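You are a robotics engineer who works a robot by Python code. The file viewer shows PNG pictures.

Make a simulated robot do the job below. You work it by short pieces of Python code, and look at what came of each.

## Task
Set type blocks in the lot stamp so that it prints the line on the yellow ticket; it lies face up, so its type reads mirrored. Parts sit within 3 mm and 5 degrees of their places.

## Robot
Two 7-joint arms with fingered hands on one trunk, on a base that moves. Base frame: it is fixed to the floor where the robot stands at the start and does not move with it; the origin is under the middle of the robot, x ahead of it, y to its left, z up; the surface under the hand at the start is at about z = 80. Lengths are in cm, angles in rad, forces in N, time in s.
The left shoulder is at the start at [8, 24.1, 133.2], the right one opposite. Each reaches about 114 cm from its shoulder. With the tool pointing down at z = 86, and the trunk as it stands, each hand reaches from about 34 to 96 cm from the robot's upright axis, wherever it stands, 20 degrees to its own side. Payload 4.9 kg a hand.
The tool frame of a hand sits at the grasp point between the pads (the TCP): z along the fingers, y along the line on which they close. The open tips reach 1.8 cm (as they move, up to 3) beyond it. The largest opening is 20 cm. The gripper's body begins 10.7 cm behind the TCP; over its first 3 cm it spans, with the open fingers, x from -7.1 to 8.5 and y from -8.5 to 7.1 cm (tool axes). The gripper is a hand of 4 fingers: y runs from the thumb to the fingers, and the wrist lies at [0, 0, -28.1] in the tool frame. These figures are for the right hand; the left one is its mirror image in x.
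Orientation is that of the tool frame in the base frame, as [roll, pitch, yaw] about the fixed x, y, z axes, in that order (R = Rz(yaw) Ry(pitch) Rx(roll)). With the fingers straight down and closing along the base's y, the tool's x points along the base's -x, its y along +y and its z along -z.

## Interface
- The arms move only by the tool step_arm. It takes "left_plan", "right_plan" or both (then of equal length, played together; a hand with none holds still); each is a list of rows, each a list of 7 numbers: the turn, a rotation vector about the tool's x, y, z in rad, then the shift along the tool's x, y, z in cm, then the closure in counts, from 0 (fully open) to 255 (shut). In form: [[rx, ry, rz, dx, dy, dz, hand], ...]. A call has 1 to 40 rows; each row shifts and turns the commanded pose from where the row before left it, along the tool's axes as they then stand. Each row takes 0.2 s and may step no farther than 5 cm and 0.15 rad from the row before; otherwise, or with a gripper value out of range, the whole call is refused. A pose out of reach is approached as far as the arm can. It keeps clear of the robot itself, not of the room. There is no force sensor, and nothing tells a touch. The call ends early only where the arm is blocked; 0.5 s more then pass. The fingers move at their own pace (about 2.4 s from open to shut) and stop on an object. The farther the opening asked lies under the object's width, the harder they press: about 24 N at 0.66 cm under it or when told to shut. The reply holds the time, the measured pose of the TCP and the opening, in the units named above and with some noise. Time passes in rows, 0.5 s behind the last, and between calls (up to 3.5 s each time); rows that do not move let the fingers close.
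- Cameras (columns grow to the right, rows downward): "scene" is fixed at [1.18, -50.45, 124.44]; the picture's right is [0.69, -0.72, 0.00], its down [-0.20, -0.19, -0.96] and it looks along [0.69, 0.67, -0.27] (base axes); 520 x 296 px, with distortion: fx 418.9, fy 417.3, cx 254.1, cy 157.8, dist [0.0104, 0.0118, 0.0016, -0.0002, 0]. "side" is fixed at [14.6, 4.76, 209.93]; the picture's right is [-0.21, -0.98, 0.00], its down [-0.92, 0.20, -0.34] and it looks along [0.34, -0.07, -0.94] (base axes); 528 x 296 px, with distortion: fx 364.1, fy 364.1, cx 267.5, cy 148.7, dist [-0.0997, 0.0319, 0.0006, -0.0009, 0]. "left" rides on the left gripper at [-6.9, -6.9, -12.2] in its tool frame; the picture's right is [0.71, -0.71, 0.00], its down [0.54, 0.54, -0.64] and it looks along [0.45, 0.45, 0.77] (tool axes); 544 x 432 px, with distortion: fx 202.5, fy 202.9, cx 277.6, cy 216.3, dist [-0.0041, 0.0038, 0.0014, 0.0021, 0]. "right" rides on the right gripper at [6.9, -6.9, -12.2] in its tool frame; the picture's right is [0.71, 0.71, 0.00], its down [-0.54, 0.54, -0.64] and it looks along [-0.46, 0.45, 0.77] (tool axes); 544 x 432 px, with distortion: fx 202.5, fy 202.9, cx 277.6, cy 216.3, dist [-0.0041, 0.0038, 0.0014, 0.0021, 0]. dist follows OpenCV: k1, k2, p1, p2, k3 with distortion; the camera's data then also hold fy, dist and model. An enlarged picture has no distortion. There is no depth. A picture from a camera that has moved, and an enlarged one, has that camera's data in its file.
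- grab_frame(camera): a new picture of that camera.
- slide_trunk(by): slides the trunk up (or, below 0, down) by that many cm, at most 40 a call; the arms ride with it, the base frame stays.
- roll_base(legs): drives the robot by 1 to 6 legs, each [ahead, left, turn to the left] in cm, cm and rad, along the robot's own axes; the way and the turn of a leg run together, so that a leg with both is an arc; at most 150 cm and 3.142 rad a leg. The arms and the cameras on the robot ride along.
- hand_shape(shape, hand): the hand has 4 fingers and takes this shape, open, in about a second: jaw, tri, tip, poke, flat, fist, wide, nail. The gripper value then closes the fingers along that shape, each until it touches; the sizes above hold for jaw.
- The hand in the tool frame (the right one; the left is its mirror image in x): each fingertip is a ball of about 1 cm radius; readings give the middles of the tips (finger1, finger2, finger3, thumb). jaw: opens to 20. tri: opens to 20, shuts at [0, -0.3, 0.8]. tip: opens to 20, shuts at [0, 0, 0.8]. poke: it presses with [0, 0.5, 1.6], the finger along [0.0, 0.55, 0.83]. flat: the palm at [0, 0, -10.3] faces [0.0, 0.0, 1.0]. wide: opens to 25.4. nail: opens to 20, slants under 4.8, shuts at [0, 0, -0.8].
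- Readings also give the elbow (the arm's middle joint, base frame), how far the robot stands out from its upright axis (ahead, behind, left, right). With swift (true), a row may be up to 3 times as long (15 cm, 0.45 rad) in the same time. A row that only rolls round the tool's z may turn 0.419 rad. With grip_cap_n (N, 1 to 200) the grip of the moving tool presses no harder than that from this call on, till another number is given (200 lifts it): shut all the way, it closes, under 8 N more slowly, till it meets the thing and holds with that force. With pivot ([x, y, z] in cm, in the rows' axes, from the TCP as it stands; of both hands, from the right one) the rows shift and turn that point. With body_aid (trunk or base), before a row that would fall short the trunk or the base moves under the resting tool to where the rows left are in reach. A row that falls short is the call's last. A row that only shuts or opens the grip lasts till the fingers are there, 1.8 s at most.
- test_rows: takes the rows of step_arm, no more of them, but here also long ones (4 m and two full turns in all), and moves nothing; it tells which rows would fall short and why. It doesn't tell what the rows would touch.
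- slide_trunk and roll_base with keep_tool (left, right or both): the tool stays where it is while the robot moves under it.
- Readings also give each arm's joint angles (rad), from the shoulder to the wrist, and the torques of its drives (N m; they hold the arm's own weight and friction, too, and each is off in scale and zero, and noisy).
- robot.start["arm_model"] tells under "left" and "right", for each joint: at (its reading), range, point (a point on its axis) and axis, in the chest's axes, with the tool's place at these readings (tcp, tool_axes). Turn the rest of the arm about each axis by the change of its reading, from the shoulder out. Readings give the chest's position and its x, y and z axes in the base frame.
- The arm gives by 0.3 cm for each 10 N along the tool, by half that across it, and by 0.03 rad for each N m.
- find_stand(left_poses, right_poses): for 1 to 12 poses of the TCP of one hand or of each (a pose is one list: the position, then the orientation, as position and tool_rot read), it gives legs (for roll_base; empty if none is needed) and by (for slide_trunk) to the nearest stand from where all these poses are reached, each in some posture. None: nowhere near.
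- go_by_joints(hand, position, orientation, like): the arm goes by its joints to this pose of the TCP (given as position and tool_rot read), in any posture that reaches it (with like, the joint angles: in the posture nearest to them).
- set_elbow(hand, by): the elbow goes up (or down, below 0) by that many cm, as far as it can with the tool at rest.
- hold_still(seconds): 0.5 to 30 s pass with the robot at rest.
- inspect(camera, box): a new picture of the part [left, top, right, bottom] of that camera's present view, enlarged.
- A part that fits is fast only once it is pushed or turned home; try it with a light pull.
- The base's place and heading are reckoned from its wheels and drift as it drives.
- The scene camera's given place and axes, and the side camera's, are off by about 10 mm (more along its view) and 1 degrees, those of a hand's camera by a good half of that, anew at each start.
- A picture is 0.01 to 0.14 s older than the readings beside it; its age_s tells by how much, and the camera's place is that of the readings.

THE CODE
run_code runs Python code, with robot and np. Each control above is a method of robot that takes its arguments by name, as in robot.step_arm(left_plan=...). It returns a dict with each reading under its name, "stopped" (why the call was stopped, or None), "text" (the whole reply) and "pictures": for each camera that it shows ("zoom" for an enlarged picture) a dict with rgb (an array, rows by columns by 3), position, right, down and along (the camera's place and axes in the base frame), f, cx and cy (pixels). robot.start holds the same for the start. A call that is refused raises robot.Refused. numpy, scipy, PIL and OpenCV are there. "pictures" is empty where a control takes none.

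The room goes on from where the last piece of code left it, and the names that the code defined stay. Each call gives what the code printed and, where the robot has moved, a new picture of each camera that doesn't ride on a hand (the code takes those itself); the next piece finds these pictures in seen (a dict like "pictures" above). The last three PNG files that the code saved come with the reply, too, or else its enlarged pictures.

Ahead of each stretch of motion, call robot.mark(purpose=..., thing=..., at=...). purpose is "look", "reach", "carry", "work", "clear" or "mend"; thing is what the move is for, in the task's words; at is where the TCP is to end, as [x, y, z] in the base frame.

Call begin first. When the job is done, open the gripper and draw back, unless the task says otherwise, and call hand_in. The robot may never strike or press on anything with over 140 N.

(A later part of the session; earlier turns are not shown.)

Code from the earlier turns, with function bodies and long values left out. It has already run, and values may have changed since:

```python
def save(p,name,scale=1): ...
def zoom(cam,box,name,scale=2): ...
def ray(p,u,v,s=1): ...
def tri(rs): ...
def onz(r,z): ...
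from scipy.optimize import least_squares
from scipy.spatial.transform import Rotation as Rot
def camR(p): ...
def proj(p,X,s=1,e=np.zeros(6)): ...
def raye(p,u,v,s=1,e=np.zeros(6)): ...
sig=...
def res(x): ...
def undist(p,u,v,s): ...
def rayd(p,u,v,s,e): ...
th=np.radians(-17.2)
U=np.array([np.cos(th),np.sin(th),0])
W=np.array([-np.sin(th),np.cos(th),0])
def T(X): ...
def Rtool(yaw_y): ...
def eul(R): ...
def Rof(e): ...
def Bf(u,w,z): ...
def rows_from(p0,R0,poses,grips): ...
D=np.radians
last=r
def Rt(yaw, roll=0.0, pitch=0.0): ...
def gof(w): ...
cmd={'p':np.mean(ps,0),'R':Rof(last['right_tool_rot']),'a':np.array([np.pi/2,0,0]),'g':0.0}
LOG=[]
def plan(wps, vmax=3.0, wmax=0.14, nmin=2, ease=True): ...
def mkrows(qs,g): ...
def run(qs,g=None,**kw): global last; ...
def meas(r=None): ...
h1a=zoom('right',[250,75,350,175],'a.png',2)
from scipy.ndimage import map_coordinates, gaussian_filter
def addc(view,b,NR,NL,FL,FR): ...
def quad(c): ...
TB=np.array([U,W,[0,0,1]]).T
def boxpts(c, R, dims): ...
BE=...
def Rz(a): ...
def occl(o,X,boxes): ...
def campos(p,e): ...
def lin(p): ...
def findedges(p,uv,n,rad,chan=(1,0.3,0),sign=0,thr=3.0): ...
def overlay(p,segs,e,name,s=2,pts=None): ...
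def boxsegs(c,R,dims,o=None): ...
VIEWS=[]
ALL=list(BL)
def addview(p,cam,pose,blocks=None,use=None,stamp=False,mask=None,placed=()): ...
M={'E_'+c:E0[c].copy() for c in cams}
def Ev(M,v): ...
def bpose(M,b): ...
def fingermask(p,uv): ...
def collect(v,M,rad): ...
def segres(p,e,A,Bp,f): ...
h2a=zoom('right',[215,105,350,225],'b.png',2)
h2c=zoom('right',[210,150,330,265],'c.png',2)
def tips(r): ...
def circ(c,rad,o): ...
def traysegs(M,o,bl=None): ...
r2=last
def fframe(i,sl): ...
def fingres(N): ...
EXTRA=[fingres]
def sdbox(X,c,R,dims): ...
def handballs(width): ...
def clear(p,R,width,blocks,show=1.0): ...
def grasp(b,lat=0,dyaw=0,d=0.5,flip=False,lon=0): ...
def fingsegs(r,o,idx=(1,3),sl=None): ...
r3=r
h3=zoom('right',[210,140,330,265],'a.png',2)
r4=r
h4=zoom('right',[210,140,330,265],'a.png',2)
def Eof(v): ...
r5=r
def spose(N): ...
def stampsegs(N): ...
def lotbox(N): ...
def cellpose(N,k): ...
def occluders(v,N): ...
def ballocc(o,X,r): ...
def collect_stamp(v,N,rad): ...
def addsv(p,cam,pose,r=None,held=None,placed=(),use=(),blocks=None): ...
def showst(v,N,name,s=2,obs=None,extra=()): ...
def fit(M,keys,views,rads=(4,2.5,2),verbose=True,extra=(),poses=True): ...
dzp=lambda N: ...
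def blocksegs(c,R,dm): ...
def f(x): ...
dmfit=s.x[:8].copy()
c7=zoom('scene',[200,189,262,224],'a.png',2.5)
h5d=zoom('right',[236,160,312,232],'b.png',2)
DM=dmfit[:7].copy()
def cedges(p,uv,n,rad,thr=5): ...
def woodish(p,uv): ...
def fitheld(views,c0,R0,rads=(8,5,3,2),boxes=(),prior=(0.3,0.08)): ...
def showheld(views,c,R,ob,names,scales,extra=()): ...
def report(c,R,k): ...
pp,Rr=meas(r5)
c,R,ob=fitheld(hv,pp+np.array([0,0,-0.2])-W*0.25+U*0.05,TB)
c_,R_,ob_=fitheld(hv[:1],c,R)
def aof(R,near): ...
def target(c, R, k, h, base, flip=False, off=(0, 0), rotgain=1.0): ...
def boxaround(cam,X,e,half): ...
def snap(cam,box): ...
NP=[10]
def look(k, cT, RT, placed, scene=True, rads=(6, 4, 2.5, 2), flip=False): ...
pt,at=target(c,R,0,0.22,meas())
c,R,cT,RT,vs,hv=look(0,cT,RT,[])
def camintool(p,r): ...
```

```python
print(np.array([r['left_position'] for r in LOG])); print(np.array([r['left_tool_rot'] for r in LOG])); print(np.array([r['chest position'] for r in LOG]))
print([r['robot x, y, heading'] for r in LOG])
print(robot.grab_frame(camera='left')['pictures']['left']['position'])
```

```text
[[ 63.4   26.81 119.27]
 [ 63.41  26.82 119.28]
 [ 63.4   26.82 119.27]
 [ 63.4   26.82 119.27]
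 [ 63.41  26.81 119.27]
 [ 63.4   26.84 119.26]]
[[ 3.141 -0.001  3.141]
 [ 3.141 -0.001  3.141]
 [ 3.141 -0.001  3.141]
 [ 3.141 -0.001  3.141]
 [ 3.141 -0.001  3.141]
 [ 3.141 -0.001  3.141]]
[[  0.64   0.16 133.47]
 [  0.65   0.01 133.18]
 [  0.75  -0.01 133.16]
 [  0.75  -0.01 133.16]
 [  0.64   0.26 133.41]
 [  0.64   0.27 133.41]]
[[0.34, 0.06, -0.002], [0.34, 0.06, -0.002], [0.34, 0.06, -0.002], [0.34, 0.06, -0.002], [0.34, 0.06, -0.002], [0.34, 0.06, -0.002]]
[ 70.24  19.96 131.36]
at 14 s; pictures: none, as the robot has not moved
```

```python
CT=np.array([6.88,-6.89,-12.23]); RCT=Rot.from_rotvec(np.radians([-37.88,-15.67,43.10])).as_matrix()
BIAS=Bf(-0.04,-0.02,0.04)
def fused(p,r,cp,cR):
    pp,Rr=meas(r); o=p.get('_raw',(np.array(p['position']),camR(p))); Rp=o[1]@RCT.T
    Rm=Rot.from_matrix([Rp,Rr,cR]).mean(weights=[1,1,0.5]).as_matrix()
    return (o[0]-Rp@CT+pp+cp+BIAS)/3,Rm
def fixpose(p,r,cp,cR):
    p.setdefault('_raw',(np.array(p['position']),camR(p))); t,Rm=fused(p,r,cp,cR); Rc=Rm@RCT
    p['position']=t+Rm@CT; p['right'],p['down'],p['along']=Rc.T; return t,Rm
CP={'r1':(LOG[0],Bf(61.5,12,102.5),Rt(D(-7.5))),'r2':(r2,Bf(61.43,12.2,87.8),Rt(th+D(10))),'r3':(r3,Bf(61.56,12.47,83.729),Rt(D(-5.583))),'r5':(r5,Bf(48.97,18.98,93.9),Rt(th+D(1))),'r11':(last,cmd['p'].copy(),cmd['R'].copy())}
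for v in vs: VIEWS.append(v)
for v in VIEWS:
    if v['pose'] in CP: tp=fixpose(v['p'],*CP[v['pose']]); print(v['pose'],T(tp[0]-CP[v['pose']][1]))
fixpose(h2c,*CP['r2']); fixpose(h5d,*CP['r5'])
src=None
import inspect as _i
PS=np.array([.06,.06,.06,.0012,.0012,.0012])
def fit(M,keys,views,rads=(4,2.5,2),verbose=True,extra=(),poses=True):
    for v in views:
        if v['cam']=='right' and 'P_'+v['pose'] not in M: M['P_'+v['pose']]=np.zeros(6)
    keys=list(keys)+([k for k in sorted({'P_'+v['pose'] for v in views if v['cam']=='right'}) if k not in keys] if poses else [])
    sz=[len(M[k]) for k in keys]; ix=np.r_[0,np.cumsum(sz)]
    def unpack(x):
        N=dict(M); N.update({k:x[ix[i]:ix[i+1]] for i,k in enumerate(keys)}); return N
    for rad in rads:
        obs=[collect(v,M,rad)+(collect_stamp(v,M,rad) if v['stamp'] else []) for v in views]
        x0=np.concatenate([M[k] for k in keys]); bl={o[1] for ob in obs for o in ob if o[0]=='b'}
        pre=[(np.concatenate([o[4] for o in ob]),np.concatenate([[i]*len(o[4]) for i,o in enumerate(ob)]),np.concatenate([[o[5]]*len(o[4]) for o in ob])) if ob else None for ob in obs]
        sc=max(0.7,rad/3)
        def f(x,split=False):
            N=unpack(x); rv=[]
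            BP={b:boxpts(*bpose(N,b),N['dims']) for b in bl}
            SS=stampsegs(N) if any(v['stamp'] for v in views) else None
            for v,ob,pr_ in zip(views,obs,pre):
                if not ob: rv.append(np.zeros(0)); continue
                A=np.array([BP[o[1]][o[2]] if o[0]=='b' else SS[o[1]][0] for o in ob]+[BP[o[1]][o[3]] if o[0]=='b' else SS[o[1]][1] for o in ob])
                q=proj(v['p'],A,1,Ev(N,v));qa=q[:len(ob)];tg=q[len(ob):]-qa;n=np.stack([tg[:,1],-tg[:,0]],1)/np.linalg.norm(tg,axis=1)[:,None]
                rv.append(((pr_[0]-qa[pr_[1]])*n[pr_[1]]).sum(1)*pr_[2])
            if split: return rv
            r=[np.sign(a)*np.sqrt(2*np.log1p((a/sc)**2/2))*1.4 for a in rv]+[(x-x0)/0.5]
            for k in keys:
                if k.startswith('E_'): r.append(N[k]/(np.array(sig[k[2:]])*1.3))
                if k.startswith('P_'): r.append(N[k]/(PS*(1.5 if k=='P_r0' else 1)))
            for ex in extra: r.append(ex(N))
            return np.concatenate(r)
        s=least_squares(f,x0,x_scale='jac',max_nfev=15,ftol=1e-5)
        M.update({k:np.array(v) for k,v in unpack(s.x).items()})
    if verbose: print('rms/n per view',[(v['pose'],round(float(np.sqrt(np.mean(a**2))),2) if len(a) else None,len(a)) for v,a in zip(views,f(s.x,True))])
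    cov=np.linalg.pinv(s.jac.T@s.jac); sd=np.sqrt(np.abs(np.diag(cov)))
    return {id(v):o for v,o in zip(views,obs)},{k:sd[ix[i]:ix[i+1]] for i,k in enumerate(keys)}
def coarse(M,views,span=0.36,step=0.06):
    # grid search of a level shift of the camera on edge strength
    v=views[-1]; key='P_'+v['pose']; M[key]=np.zeros(6); p=v['p']; g=lin(p)@np.array([0.6,0.6,-0.5]); o=campos(p,Ev(M,v)); X=[];Nn=[]
    for k,(A,Bq,n3) in stampsegs(M).items():
        if k[0]=='L' or (o-A)@n3>0 or (k[0] in 'ilr' and int(k[-1]) in v['placed']): continue
        for t in np.linspace(0.2,0.8,5): X.append(A+t*(Bq-A)); Nn.append(n3)
    X=np.array(X);Nn=np.array(Nn); ok=~occl(o,X,occluders(v,M))&~ballocc(o,X,v.get('r')); X=X[ok];Nn=Nn[ok]; best=(-1e9,None)
    for a in np.arange(-span,span+1e-6,step/2):
        for b in np.arange(-span,span+1e-6,step/2):
            d=U*a+W*b; qi=proj(p,X+d-0.04*Nn,1,Ev(M,v)); qo=proj(p,X+d+0.04*Nn,1,Ev(M,v))
            sc=np.clip(map_coordinates(g,qi.T[::-1],order=1,mode='nearest')-map_coordinates(g,qo.T[::-1],order=1,mode='nearest'),-60,60).mean()
            if sc>best[0]: best=(sc,d)
    M[key][:3]=-best[1]@camR(p); return best
for pose in ['r1','r2','r3']:
    M['P_'+pose]*=0; fit(M,[],[v for v in VIEWS if v['pose']==pose],rads=(8,5,3))
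for pose in ['r5','r11']:
    vv=[v for v in VIEWS if v['pose']==pose]; b=coarse(M,vv[:2]); print(b[0],T(b[1])); fit(M,[],vv,rads=(5,3))
ALLK=['E_side','E_scene','E_right','dims','zt','fs','sl','S','Sd','LOT']+['b'+b for b in ALL]
obs,sd=fit(M,ALLK,VIEWS,rads=(3,2.2),extra=EXTRA+[dzp])
for k in M: print(k,M[k],sd.get(k))
```

```text
r1 [-0.088 -0.081  0.074]
r1 [-0.088 -0.081  0.074]
r2 [-0.037 -0.017  0.02 ]
r2 [-0.037 -0.017  0.02 ]
r3 [-0.087 -0.065  0.089]
r5 [-0.074  0.045  0.02 ]
r5 [-0.074  0.045  0.02 ]
r5 [-0.074  0.045  0.02 ]
r11 [ 0.014 -0.023  0.057]
r11 [ 0.014 -0.023  0.057]
rms/n per view [('r1', 0.16, 209), ('r1', 0.15, 186)]
rms/n per view [('r2', 0.29, 108), ('r2', 0.15, 105)]
rms/n per view [('r3', 0.33, 115)]
45.30505891432099 [ 0.06 -0.03  0.  ]
rms/n per view [('r5', 0.54, 231), ('r5', 0.18, 120), ('r5', 0.18, 82)]
47.902883708337235 [ 0.12 -0.12  0.  ]
rms/n per view [('r11', 0.31, 49), ('r11', 0.18, 144)]
rms/n per view [('s', 0.12, 294), ('c', 0.26, 203), ('r0', 0.27, 206), ('r1', 0.16, 209), ('r1', 0.16, 186), ('r2', 0.24, 107), ('r2', 0.15, 105), ('r3', 0.3, 114), ('r5', 0.4, 228), ('r5', 0.16, 120), ('s', 0.21, 198), ('c', 0.29, 165), ('r5', 0.16, 82), ('r11', 0.23, 48), ('r11', 0.17, 144)]
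E_side [-0.66   0.22  -0.882  0.008 -0.003  0.007] [0.183 0.164 0.144 0.001 0.001 0.001]
E_scene [ 0.13   0.172 -0.604 -0.008  0.016 -0.02 ] [0.083 0.082 0.062 0.001 0.001 0.001]
E_left [-0.129  0.339  0.667 -0.006 -0.003  0.001] None
E_right [ 0.542 -0.003  0.439 -0.007  0.015  0.008] [0.041 0.04  0.042 0.001 0.001 0.001]
b4 [61.616 12.121  0.183] [0.019 0.016 0.004]
bL [60.631 16.953 -0.063] [0.019 0.017 0.003]
b2 [60.749 22.909 -0.017] [0.022 0.021 0.004]
b7 [66.324 15.647 -0.033] [0.02  0.017 0.004]
b5 [66.423 30.116 -0.05 ] [0.03  0.028 0.006]
b1 [66.294 10.823  0.048] [0.021 0.017 0.006]
b3 [65.417 19.776  1.419] [0.021 0.019 0.005]
bS [62.311 29.088 -0.111] [0.028 0.027 0.006]
bM [66.392 25.289  0.033] [0.026 0.023 0.004]
dims [2.567 1.772 2.744] [0.004 0.003 0.007]
zt [83.619] [0.036]
P_r0 [ 0.022 -0.102  0.105  0.001 -0.001 -0.   ] [0.065 0.066 0.056 0.001 0.001 0.001]
P_r1 [-0.015  0.109  0.024 -0.002  0.001 -0.   ] [0.035 0.036 0.031 0.001 0.001 0.001]
P_r2 [-0.032  0.078 -0.006  0.     0.     0.   ] [0.031 0.03  0.028 0.001 0.001 0.001]
fs [ 1.297  1.262  1.367 -0.291 -0.411  0.   ] [0.02  0.018 0.09  0.021 0.077 0.447]
sl [ 0.844  0.645 -0.582 -0.078] [0.042 0.034 0.03  0.024]
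S [48.955 18.658 -0.006 88.892] [0.023 0.026 0.001 0.038]
Sd [ 2.196  1.889  2.701  3.505  0.303 -0.007] [0.003 0.004 0.005 0.006 0.004 0.007]
LOT [-0.065 -3.945  1.654  2.618  5.289] [0.224 0.015 0.02  0.447 0.044]
P_r5 [ 0.012 -0.036  0.055  0.001 -0.     0.   ] [0.033 0.033 0.029 0.001 0.001 0.001]
P_r3 [ 0.037 -0.007  0.014 -0.    -0.     0.   ] [0.031 0.031 0.03  0.001 0.001 0.001]
dm [2.55 1.75 2.75 2.58 1.78 2.57 1.77] None
P_r11 [ 0.    -0.099 -0.13   0.     0.    -0.   ] [0.032 0.032 0.029 0.001 0.001 0.001]
at 14 s; pictures: none, as the robot has not moved
```

```python
def truetool(p,pose):
    Rn=camR(p); P=M['P_'+pose]; Rc=Rn@Rot.from_rotvec(P[3:]).as_matrix(); Rm=Rc@RCT.T
    return np.array(p['position'])+Rn@P[:3]-Rm@CT,Rm
def hsnap(box):
    p=snap('right',box); fixpose(p,last,cmd['p'],cmd['R']); return p
def look(k,cT,RT,placed,scene=True,rads=(6,4,2.5,2),prior=(0.3,0.08),keep=False):
    NP[0]+=1; pose=f'r{NP[0]}'
    hA=hsnap([236,156,316,232]); M['P_'+pose]=np.zeros(6); pp,Rr=truetool(hA,pose)
    p=robot.grab_frame(camera='right')['pictures']['right']
    cs,Rs=spose(M); q=proj(p,np.array([cs+Rs@np.array([a,b,0]) for a in (-1.8,1.8) for b in (-1.2,10.2)]),1,M['E_right'])
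    lo=np.clip(q.min(0)-4,0,[543,431]);hi=np.clip(q.max(0)+4,0,[543,431]); hB=hsnap([int(lo[0]),int(lo[1]),int(hi[0]),int(hi[1])])
    vs=[dict(p=x,cam='right',pose=pose,blocks=[],use=[],stamp=True,mask=None,placed=list(placed),r=last,held=(pp+Rr@cT,Rr@RT)) for x in (hA,hB)]
    coarse(M,vs,span=0.24); obs,sd=fit(M,[],vs,rads=(4,2.5,2)); e=M['E_right']+M['P_'+pose]
    pp,Rr=truetool(hA,pose); print(' true-cmd',T(pp-cmd['p']),np.degrees(Rot.from_matrix(cmd['R'].T@Rr).as_rotvec()),'sdP',sd['P_'+pose][:3])
    c0=pp+Rr@cT; R0=Rr@RT; hv=[(hA,e)]
    if scene: hv.append((snap('scene',boxaround('scene',c0-[0,0,1.5],M['E_scene'],(31,18))),M['E_scene']))
    bx=occluders(dict(placed=placed),M)
    print(' predicted:',end=''); report(c0,R0,k)
    c,R,ob=fitheld(hv,c0,R0,rads=rads,boxes=bx,prior=prior); report(c,R,k); showheld(hv,c,R,ob,['a.png','b.png'],[2,2.5]); showst(vs[1],M,'c.png',obs=obs[id(vs[1])] or None)
    print(' in tool',(c-pp)@Rr,np.degrees(Rot.from_matrix(Rr.T@R@np.diag([1,1,1])@RT.T).as_rotvec()))
    return dict(c=c,R=R,cT=(c-pp)@Rr,RT=Rr.T@R,vs=vs,hv=hv,tool=(pp,Rr),pred=(c0,R0))
pp,Rr=truetool(h5d,'r5'); hv=[(h5d,M['E_right']+M['P_r5']),(c7,M['E_scene'])]
c,R,ob=fitheld(hv,pp+np.array([0,0,-0.1])-W*0.3+U*0.05,TB); report(c,R,0); cT,RT=(c-pp)@Rr,Rr.T@R; print(cT)
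L1=look(0,cT,RT,[])
```

```text
edges [(0, 0, 16, 0.48), (0, 1, 16, 0.0), (0, 7, 16, 0.0), (0, 8, 16, -0.05), (1, 0, 13, -0.33), (1, 3, 6, 0.3), (1, 5, 16, 0.12), (1, 6, 16, 0.21), (1, 9, 16, -0.18), (1, 11, 3, -0.74)]
 sd [0.003 0.003 0.002 0.002 0.002 0.002]
 bottom vs cell (u,w,z) [0.075 0.15  2.137] top [0.042 0.126 4.878] tilt about u,w, yaw deg [ 0.494 -0.7   -0.057]
[-0.249  0.089  0.079]
rms/n per view [('r12', 0.23, 47), ('r12', 0.16, 144)]
 true-cmd [-0.1    0.096  0.086] [-0.041  0.055  0.023] sdP [0.017 0.017 0.009]
 predicted: bottom vs cell (u,w,z) [-0.084  0.179  0.285] top [-0.095  0.195  3.026] tilt about u,w, yaw deg [-0.333 -0.219 -0.078]
 edges [(0, 0, 16, 0.53), (0, 1, 16, -0.02), (0, 7, 11, -0.22), (0, 8, 16, 0.04), (1, 0, 13, -0.6), (1, 3, 6, 0.33), (1, 6, 15, 0.21), (1, 9, 9, -0.2), (1, 11, 3, -0.03)]
 sd [0.004 0.004 0.003 0.002 0.003 0.002]
 bottom vs cell (u,w,z) [-0.093  0.162  0.273] top [-0.082  0.192  3.015] tilt about u,w, yaw deg [-0.636  0.226 -0.357]
 in tool [-0.252  0.102  0.09 ] [ 0.455 -0.289  0.277]
at 14 s; pictures: a.png, b.png, c.png
```

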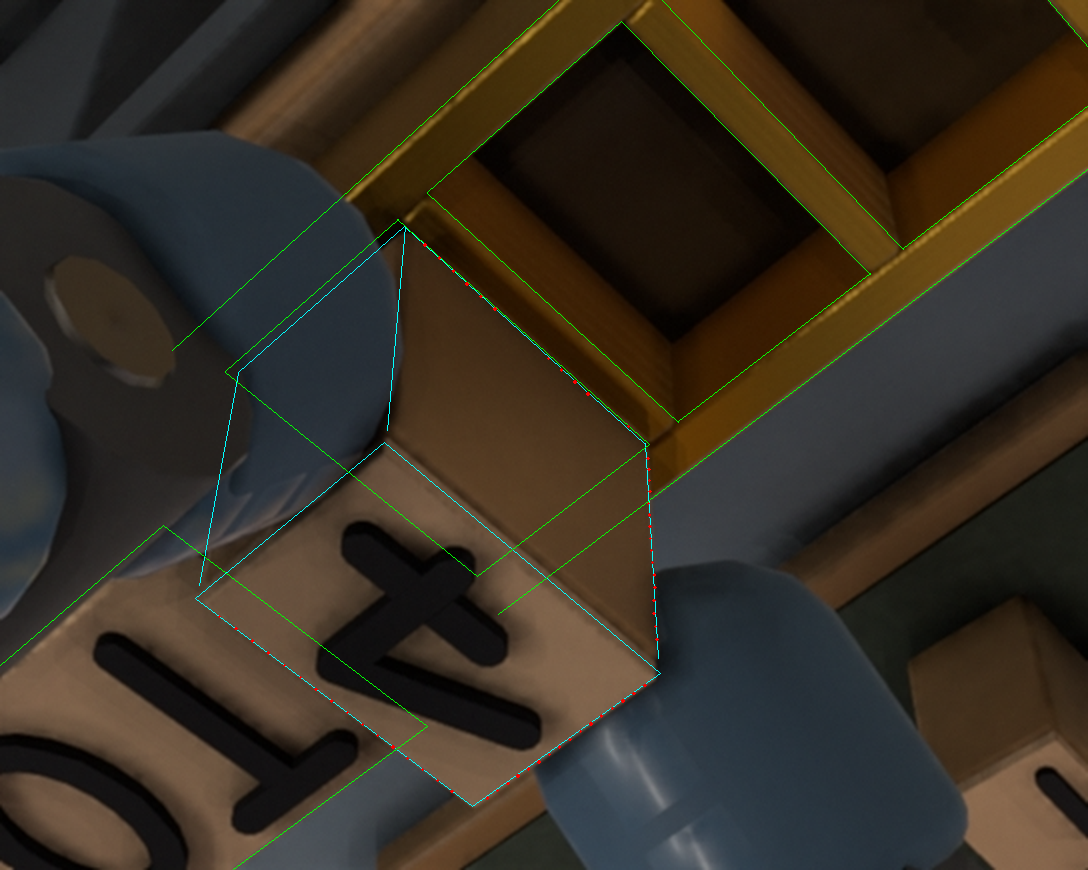

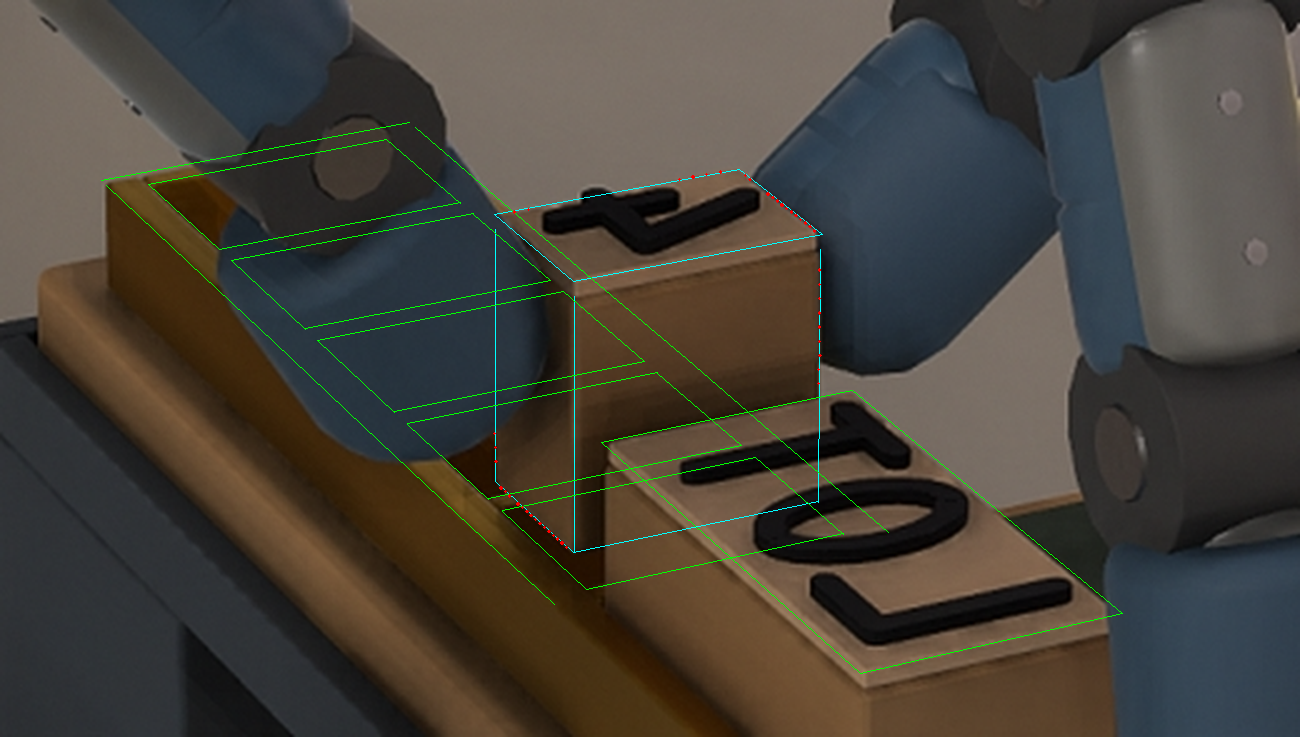

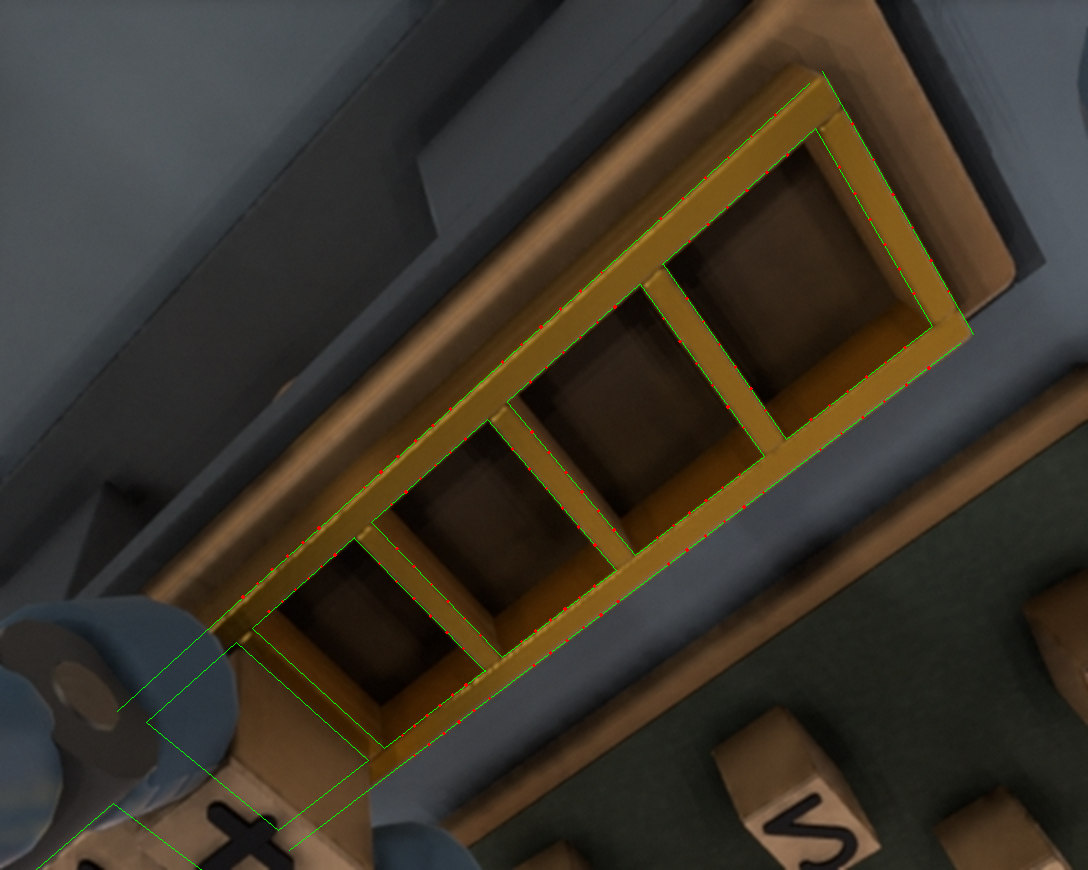

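```python
def nudge(du,dw,dz,n=2,g=None,rot=None):
    cc,Rs=spose(M); p=cmd['p']+Rs@np.array([du,dw,dz]); a=cmd['a'] if rot is None else aof(Rot.from_rotvec(Rs@np.radians(rot)).as_matrix()@cmd['R'],cmd['a'])
    q0=np.r_[cmd['p'],cmd['a']];q1=np.r_[p,a]
    return run([q0+(q1-q0)*(i+1)/n for i in range(n)],g)
nudge(0.09,-0.168,-0.16,n=2)
L1=look(0,L1['cT'],L1['RT'],[])
```

```text
rows 2 t 14.5 stopped None | meas [48.92  18.828 91.8  ] err(T) [-0.037 -0.009  0.052] rot err deg [-0.084  0.036  0.091] w 2.37
 tips [[11.68, 0.0, 0.61], [0.0, 2.1, 0.74], [-11.61, 0.0, 0.53], [0.02, -2.01, 0.72]] 
 joints [0.41, 1.337, -1.71, 1.991, 1.312, -1.55, 1.885] torq [0.04, 27.13, 14.27, 4.25, -0.09, -0.01, -0.01] elbow [49.11, -37.72, 122.63] trunk [-35.0, 49.0]
rms/n per view [('r13', 0.25, 47), ('r13', 0.19, 149)]
 true-cmd [-0.135  0.071 -0.026] [-0.026  0.067  0.021] sdP [0.017 0.017 0.009]
 predicted: bottom vs cell (u,w,z) [-0.039 -0.031  0.001] top [-0.028 -0.001  2.742] tilt about u,w, yaw deg [-0.624  0.241 -0.355]
 edges [(0, 0, 16, 0.36), (0, 1, 16, -0.09), (0, 7, 15, 0.13), (0, 8, 16, 0.39), (1, 0, 13, -0.41), (1, 3, 6, 0.32), (1, 6, 15, 0.11), (1, 9, 7, -0.13), (1, 11, 3, 0.43)]
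 sd [0.004 0.004 0.003 0.002 0.002 0.002]
 bottom vs cell (u,w,z) [-0.033 -0.013  0.012] top [-0.022  0.009  2.753] tilt about u,w, yaw deg [-0.455  0.232 -0.178]
 in tool [-0.242  0.108  0.079] [-0.015  0.167 -0.179]
at 15 s; pictures: scene, side, a.png, b.png, c.png
```

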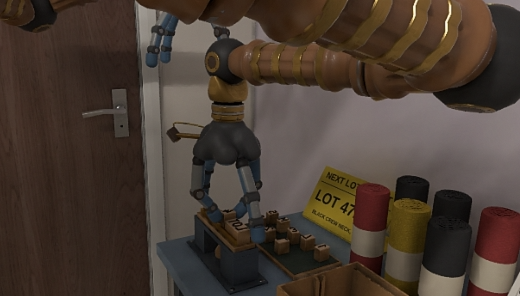

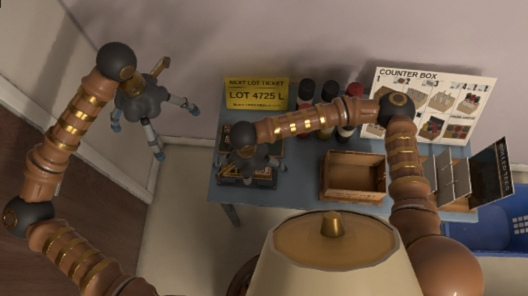

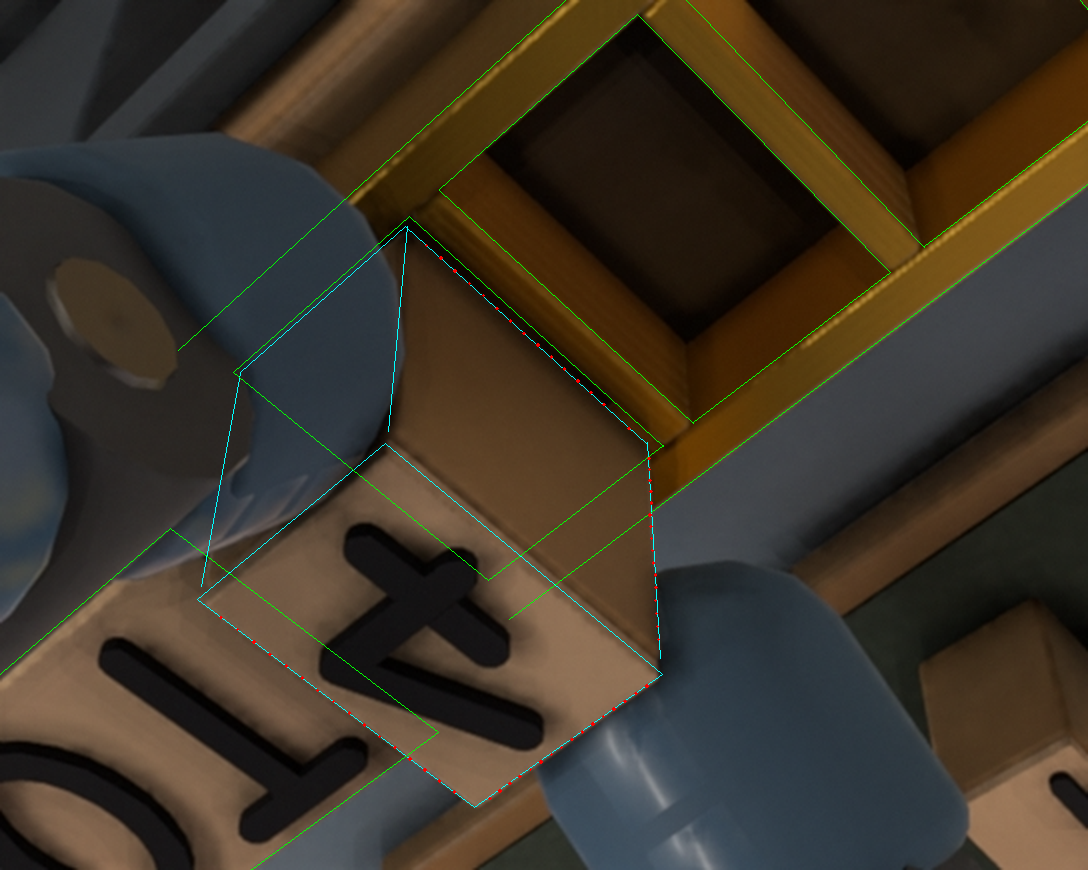

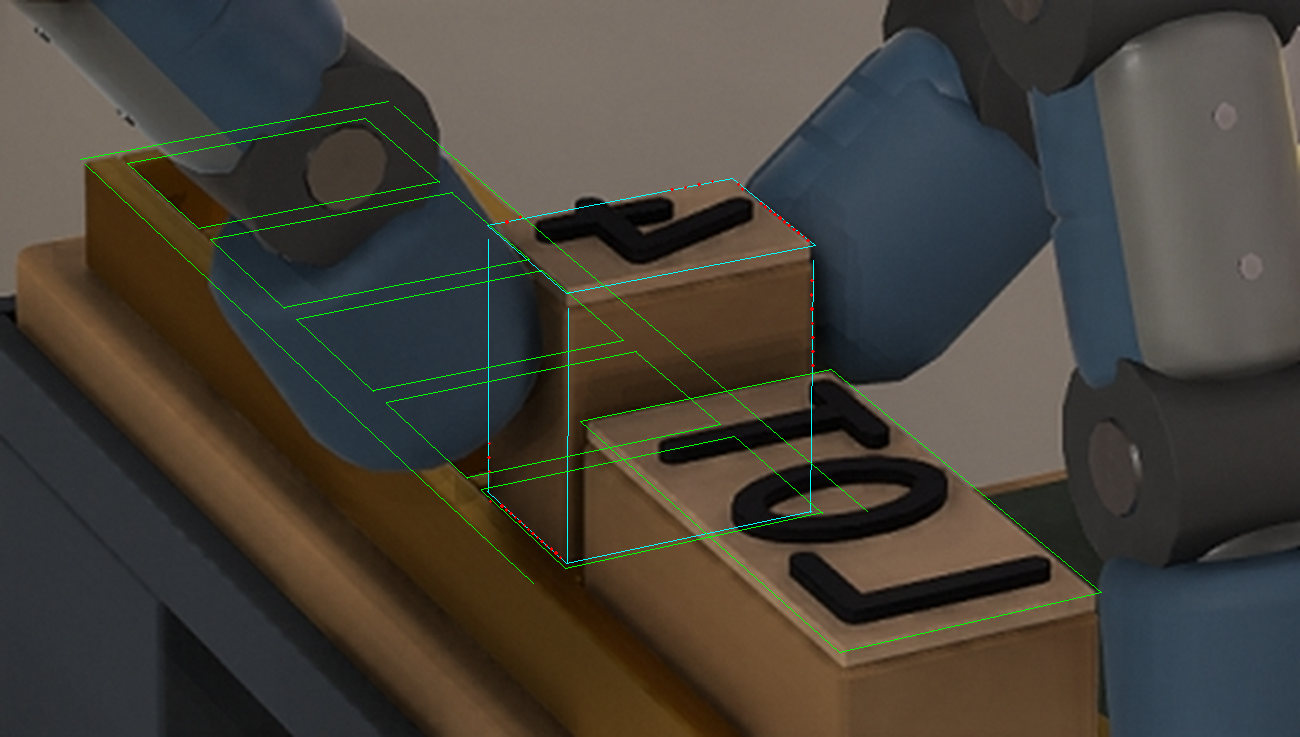

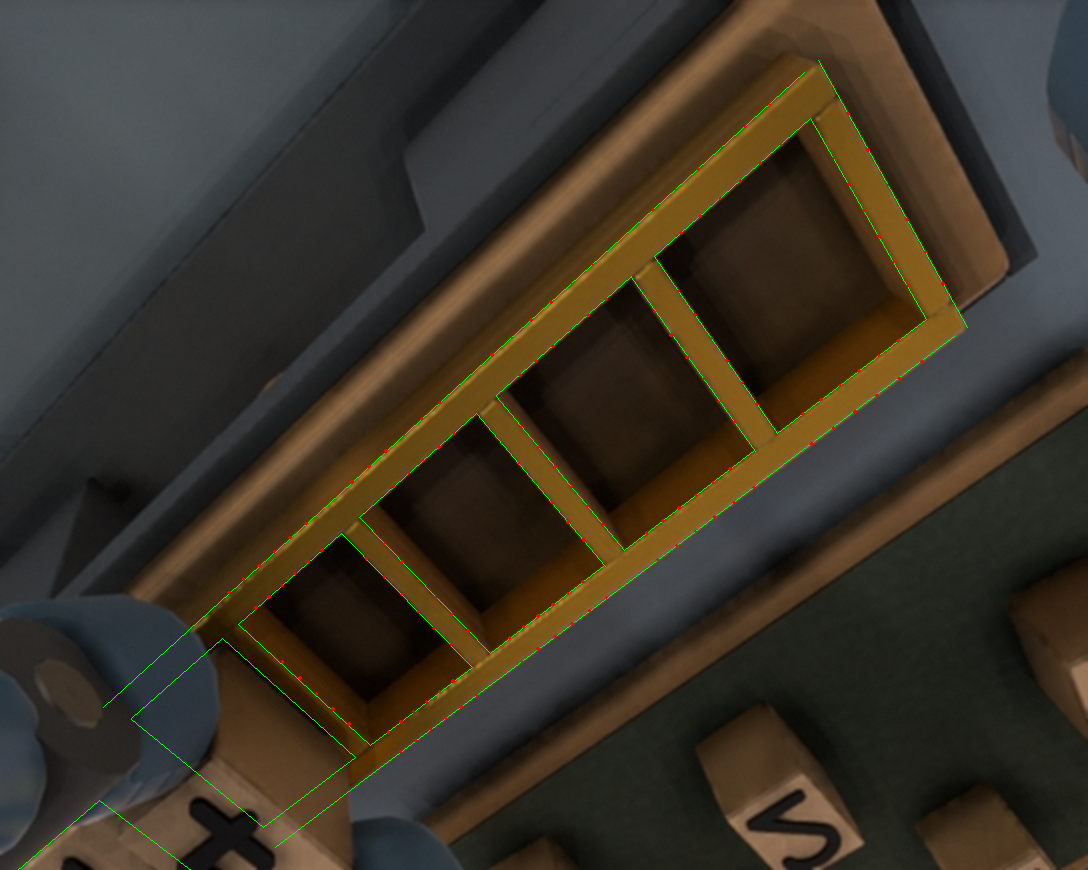

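```python
def insert(du,dw,depth,first=0.0):
    cc,Rs=spose(M); q0=np.r_[cmd['p'],cmd['a']]
    zs=[first,first+0.12,first+0.35,(first+0.35+depth)/2+0.05,depth] if first>0 else [0.1,0.3,(0.3+depth)/2+0.05,depth]
    return run([q0+np.r_[Rs@np.array([du,dw,-z]),0,0,0] for z in zs])
insert(0.035,0.01,0.95)
L1=look(0,L1['cT'],L1['RT'],[])
```

```text
rows 4 t 15.6 stopped None | meas [48.942 18.824 90.8  ] err(T) [-0.05  -0.023  0.002] rot err deg [0.145 0.036 0.091] w 2.37
 tips [[11.68, 0.0, 0.61], [0.0, 2.1, 0.74], [-11.61, 0.0, 0.53], [0.02, -2.01, 0.72]] 
 joints [0.408, 1.34, -1.728, 1.981, 1.311, -1.531, 1.881] torq [-0.3, 27.95, 14.31, 3.2, -0.2, 0.24, -0.1] elbow [49.54, -37.65, 122.39] trunk [-35.0, 49.0]
rms/n per view [('r14', 0.26, 45), ('r14', 0.2, 144)]
 true-cmd [-0.121  0.126  0.091] [0.066 0.087 0.053] sdP [0.016 0.016 0.008]
 predicted: bottom vs cell (u,w,z) [ 0.012  0.053 -0.821] top [0.027 0.074 1.92 ] tilt about u,w, yaw deg [-0.438  0.323 -0.212]
 edges [(0, 0, 16, -0.08), (0, 1, 16, -0.05), (0, 8, 11, 0.11), (1, 0, 12, 0.56), (1, 3, 5, -0.39)]
 sd [0.005 0.006 0.005 0.004 0.004 0.003]
 bottom vs cell (u,w,z) [ 0.015  0.026 -0.795] top [0.01  0.094 1.946] tilt about u,w, yaw deg [-1.417 -0.118  0.014]
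 in tool [-0.222  0.091  0.053] [-0.422 -0.991 -0.21 ]
at 16 s; pictures: scene, side, a.png, b.png, c.png
```

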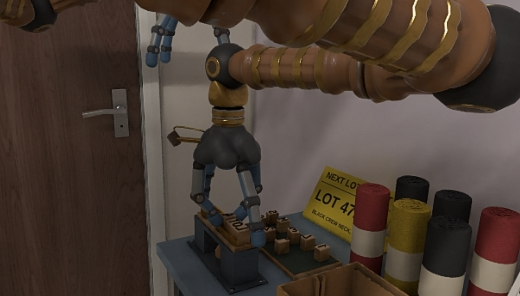

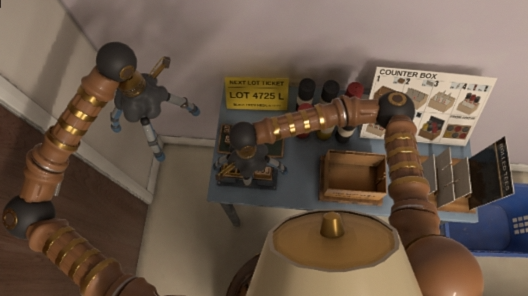

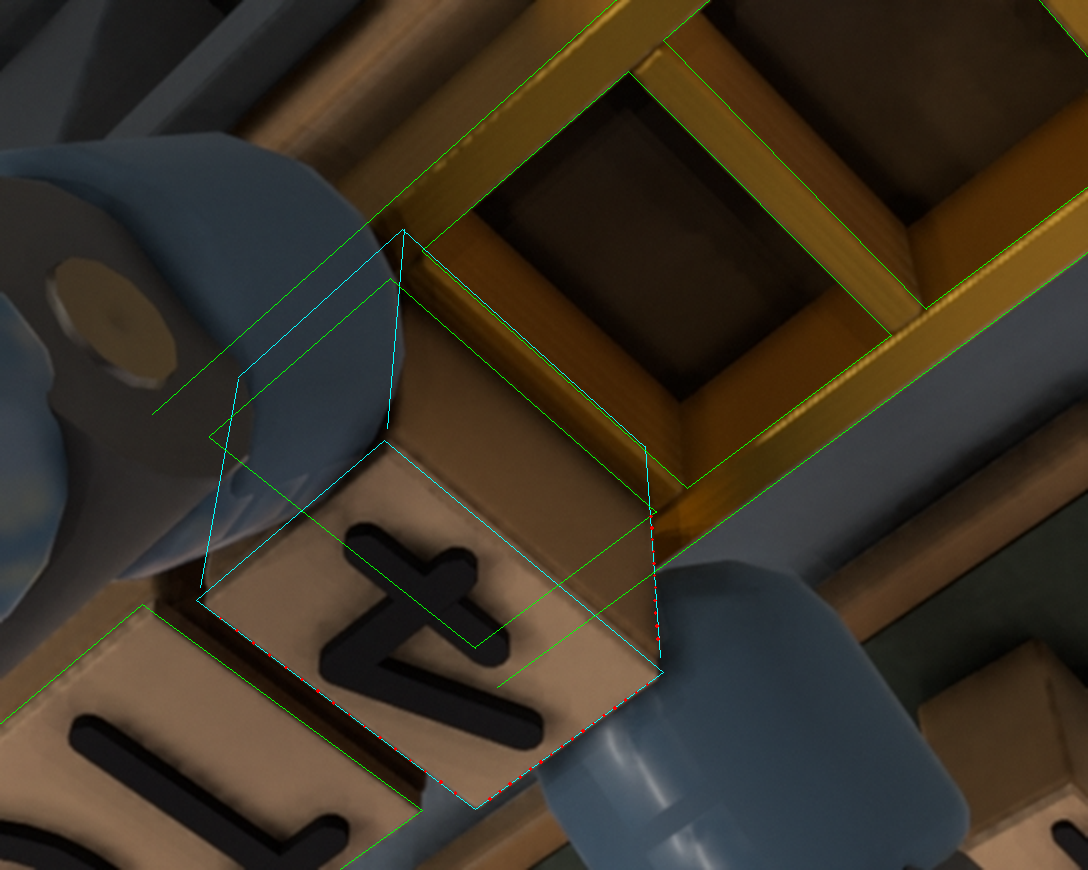

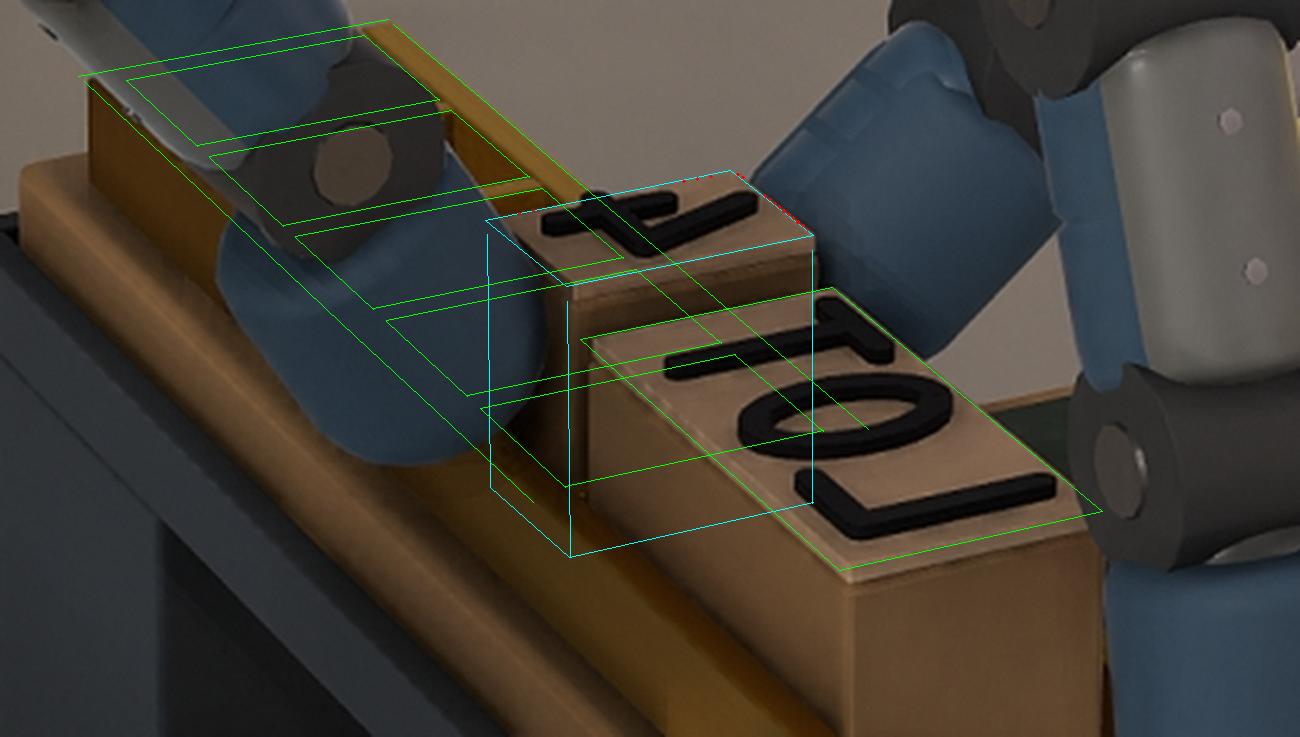

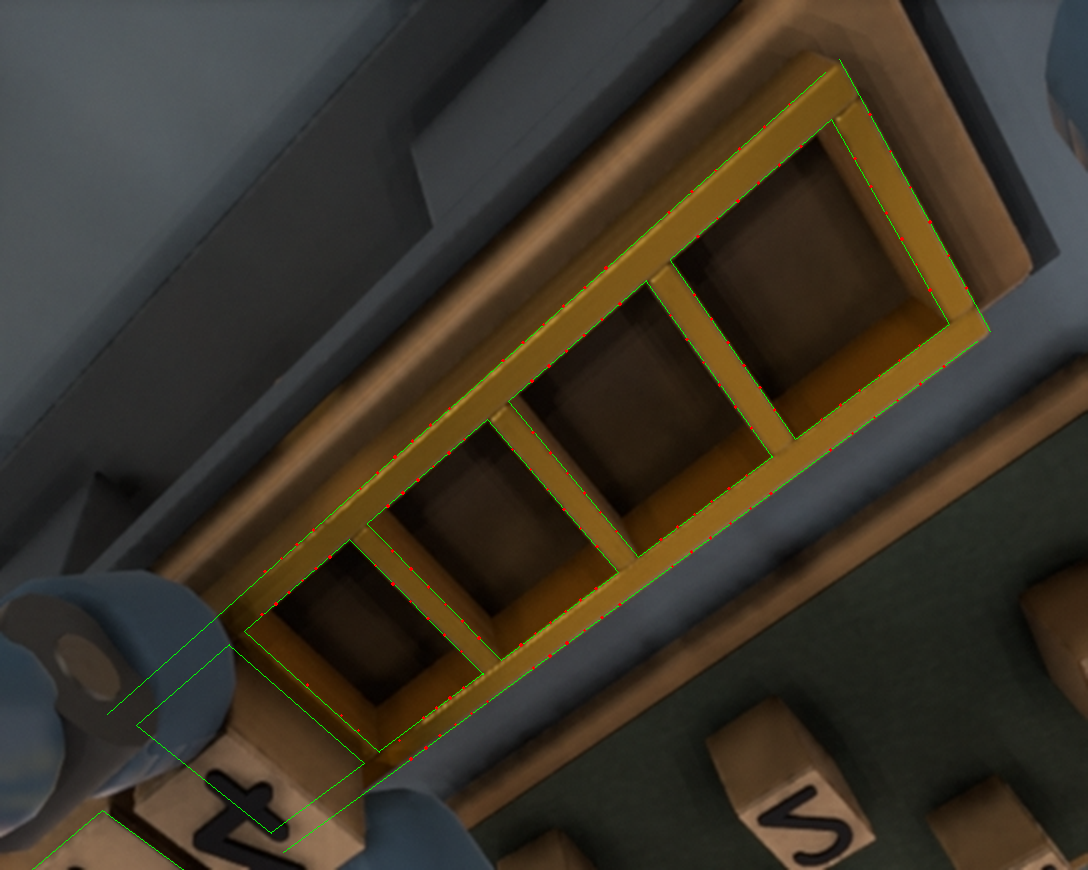

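```python
robot.mark(purpose='clear',thing='type block 4',at=(cmd['p']+[0,0,4]).tolist())
r=run([np.r_[cmd['p'],cmd['a']]],gof(3.2),grip_cap_n=200)
L2=look(0,L1['cT']+[0,0,0.28],L1['RT'],[],prior=(0.3,0.02))
```

```text
rows 1 t 16.9 stopped None | meas [48.974 18.824 90.81 ] err(T) [-0.019 -0.024  0.012] rot err deg [0.03  0.15  0.033] w 3.13
 tips [[13.66, -0.04, -0.59], [0.03, 2.53, 0.74], [-13.52, 0.05, -0.56], [0.01, -2.48, 0.73]] 
 joints [0.408, 1.34, -1.728, 1.981, 1.309, -1.531, 1.881] torq [0.24, 28.19, 14.58, 3.95, 0.12, 0.14, 0.06] elbow [49.38, -37.62, 122.22] trunk [-35.0, 49.0]
rms/n per view [('r15', 0.28, 46), ('r15', 0.2, 145)]
 true-cmd [-0.092  0.128  0.045] [0.006 0.132 0.021] sdP [0.016 0.016 0.008]
 predicted: bottom vs cell (u,w,z) [ 0.044  0.027 -1.121] top [0.035 0.092 1.62 ] tilt about u,w, yaw deg [-1.37  -0.177  0.046]
 edges [(0, 0, 16, -0.15), (0, 1, 16, -0.05), (0, 8, 9, 0.12), (0, 10, 7, -0.09), (1, 0, 12, 0.41), (1, 3, 6, 0.04), (1, 11, 3, 1.75)]
 sd [0.004 0.006 0.004 0.005 0.004 0.003]
 bottom vs cell (u,w,z) [ 0.02   0.031 -1.116] top [0.017 0.046 1.626] tilt about u,w, yaw deg [-0.301 -0.068 -0.181]
 in tool [-0.269  0.071  0.328] [0.087 1.074 0.212]
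at 17 s; pictures: scene, side, a.png, b.png, c.png
```

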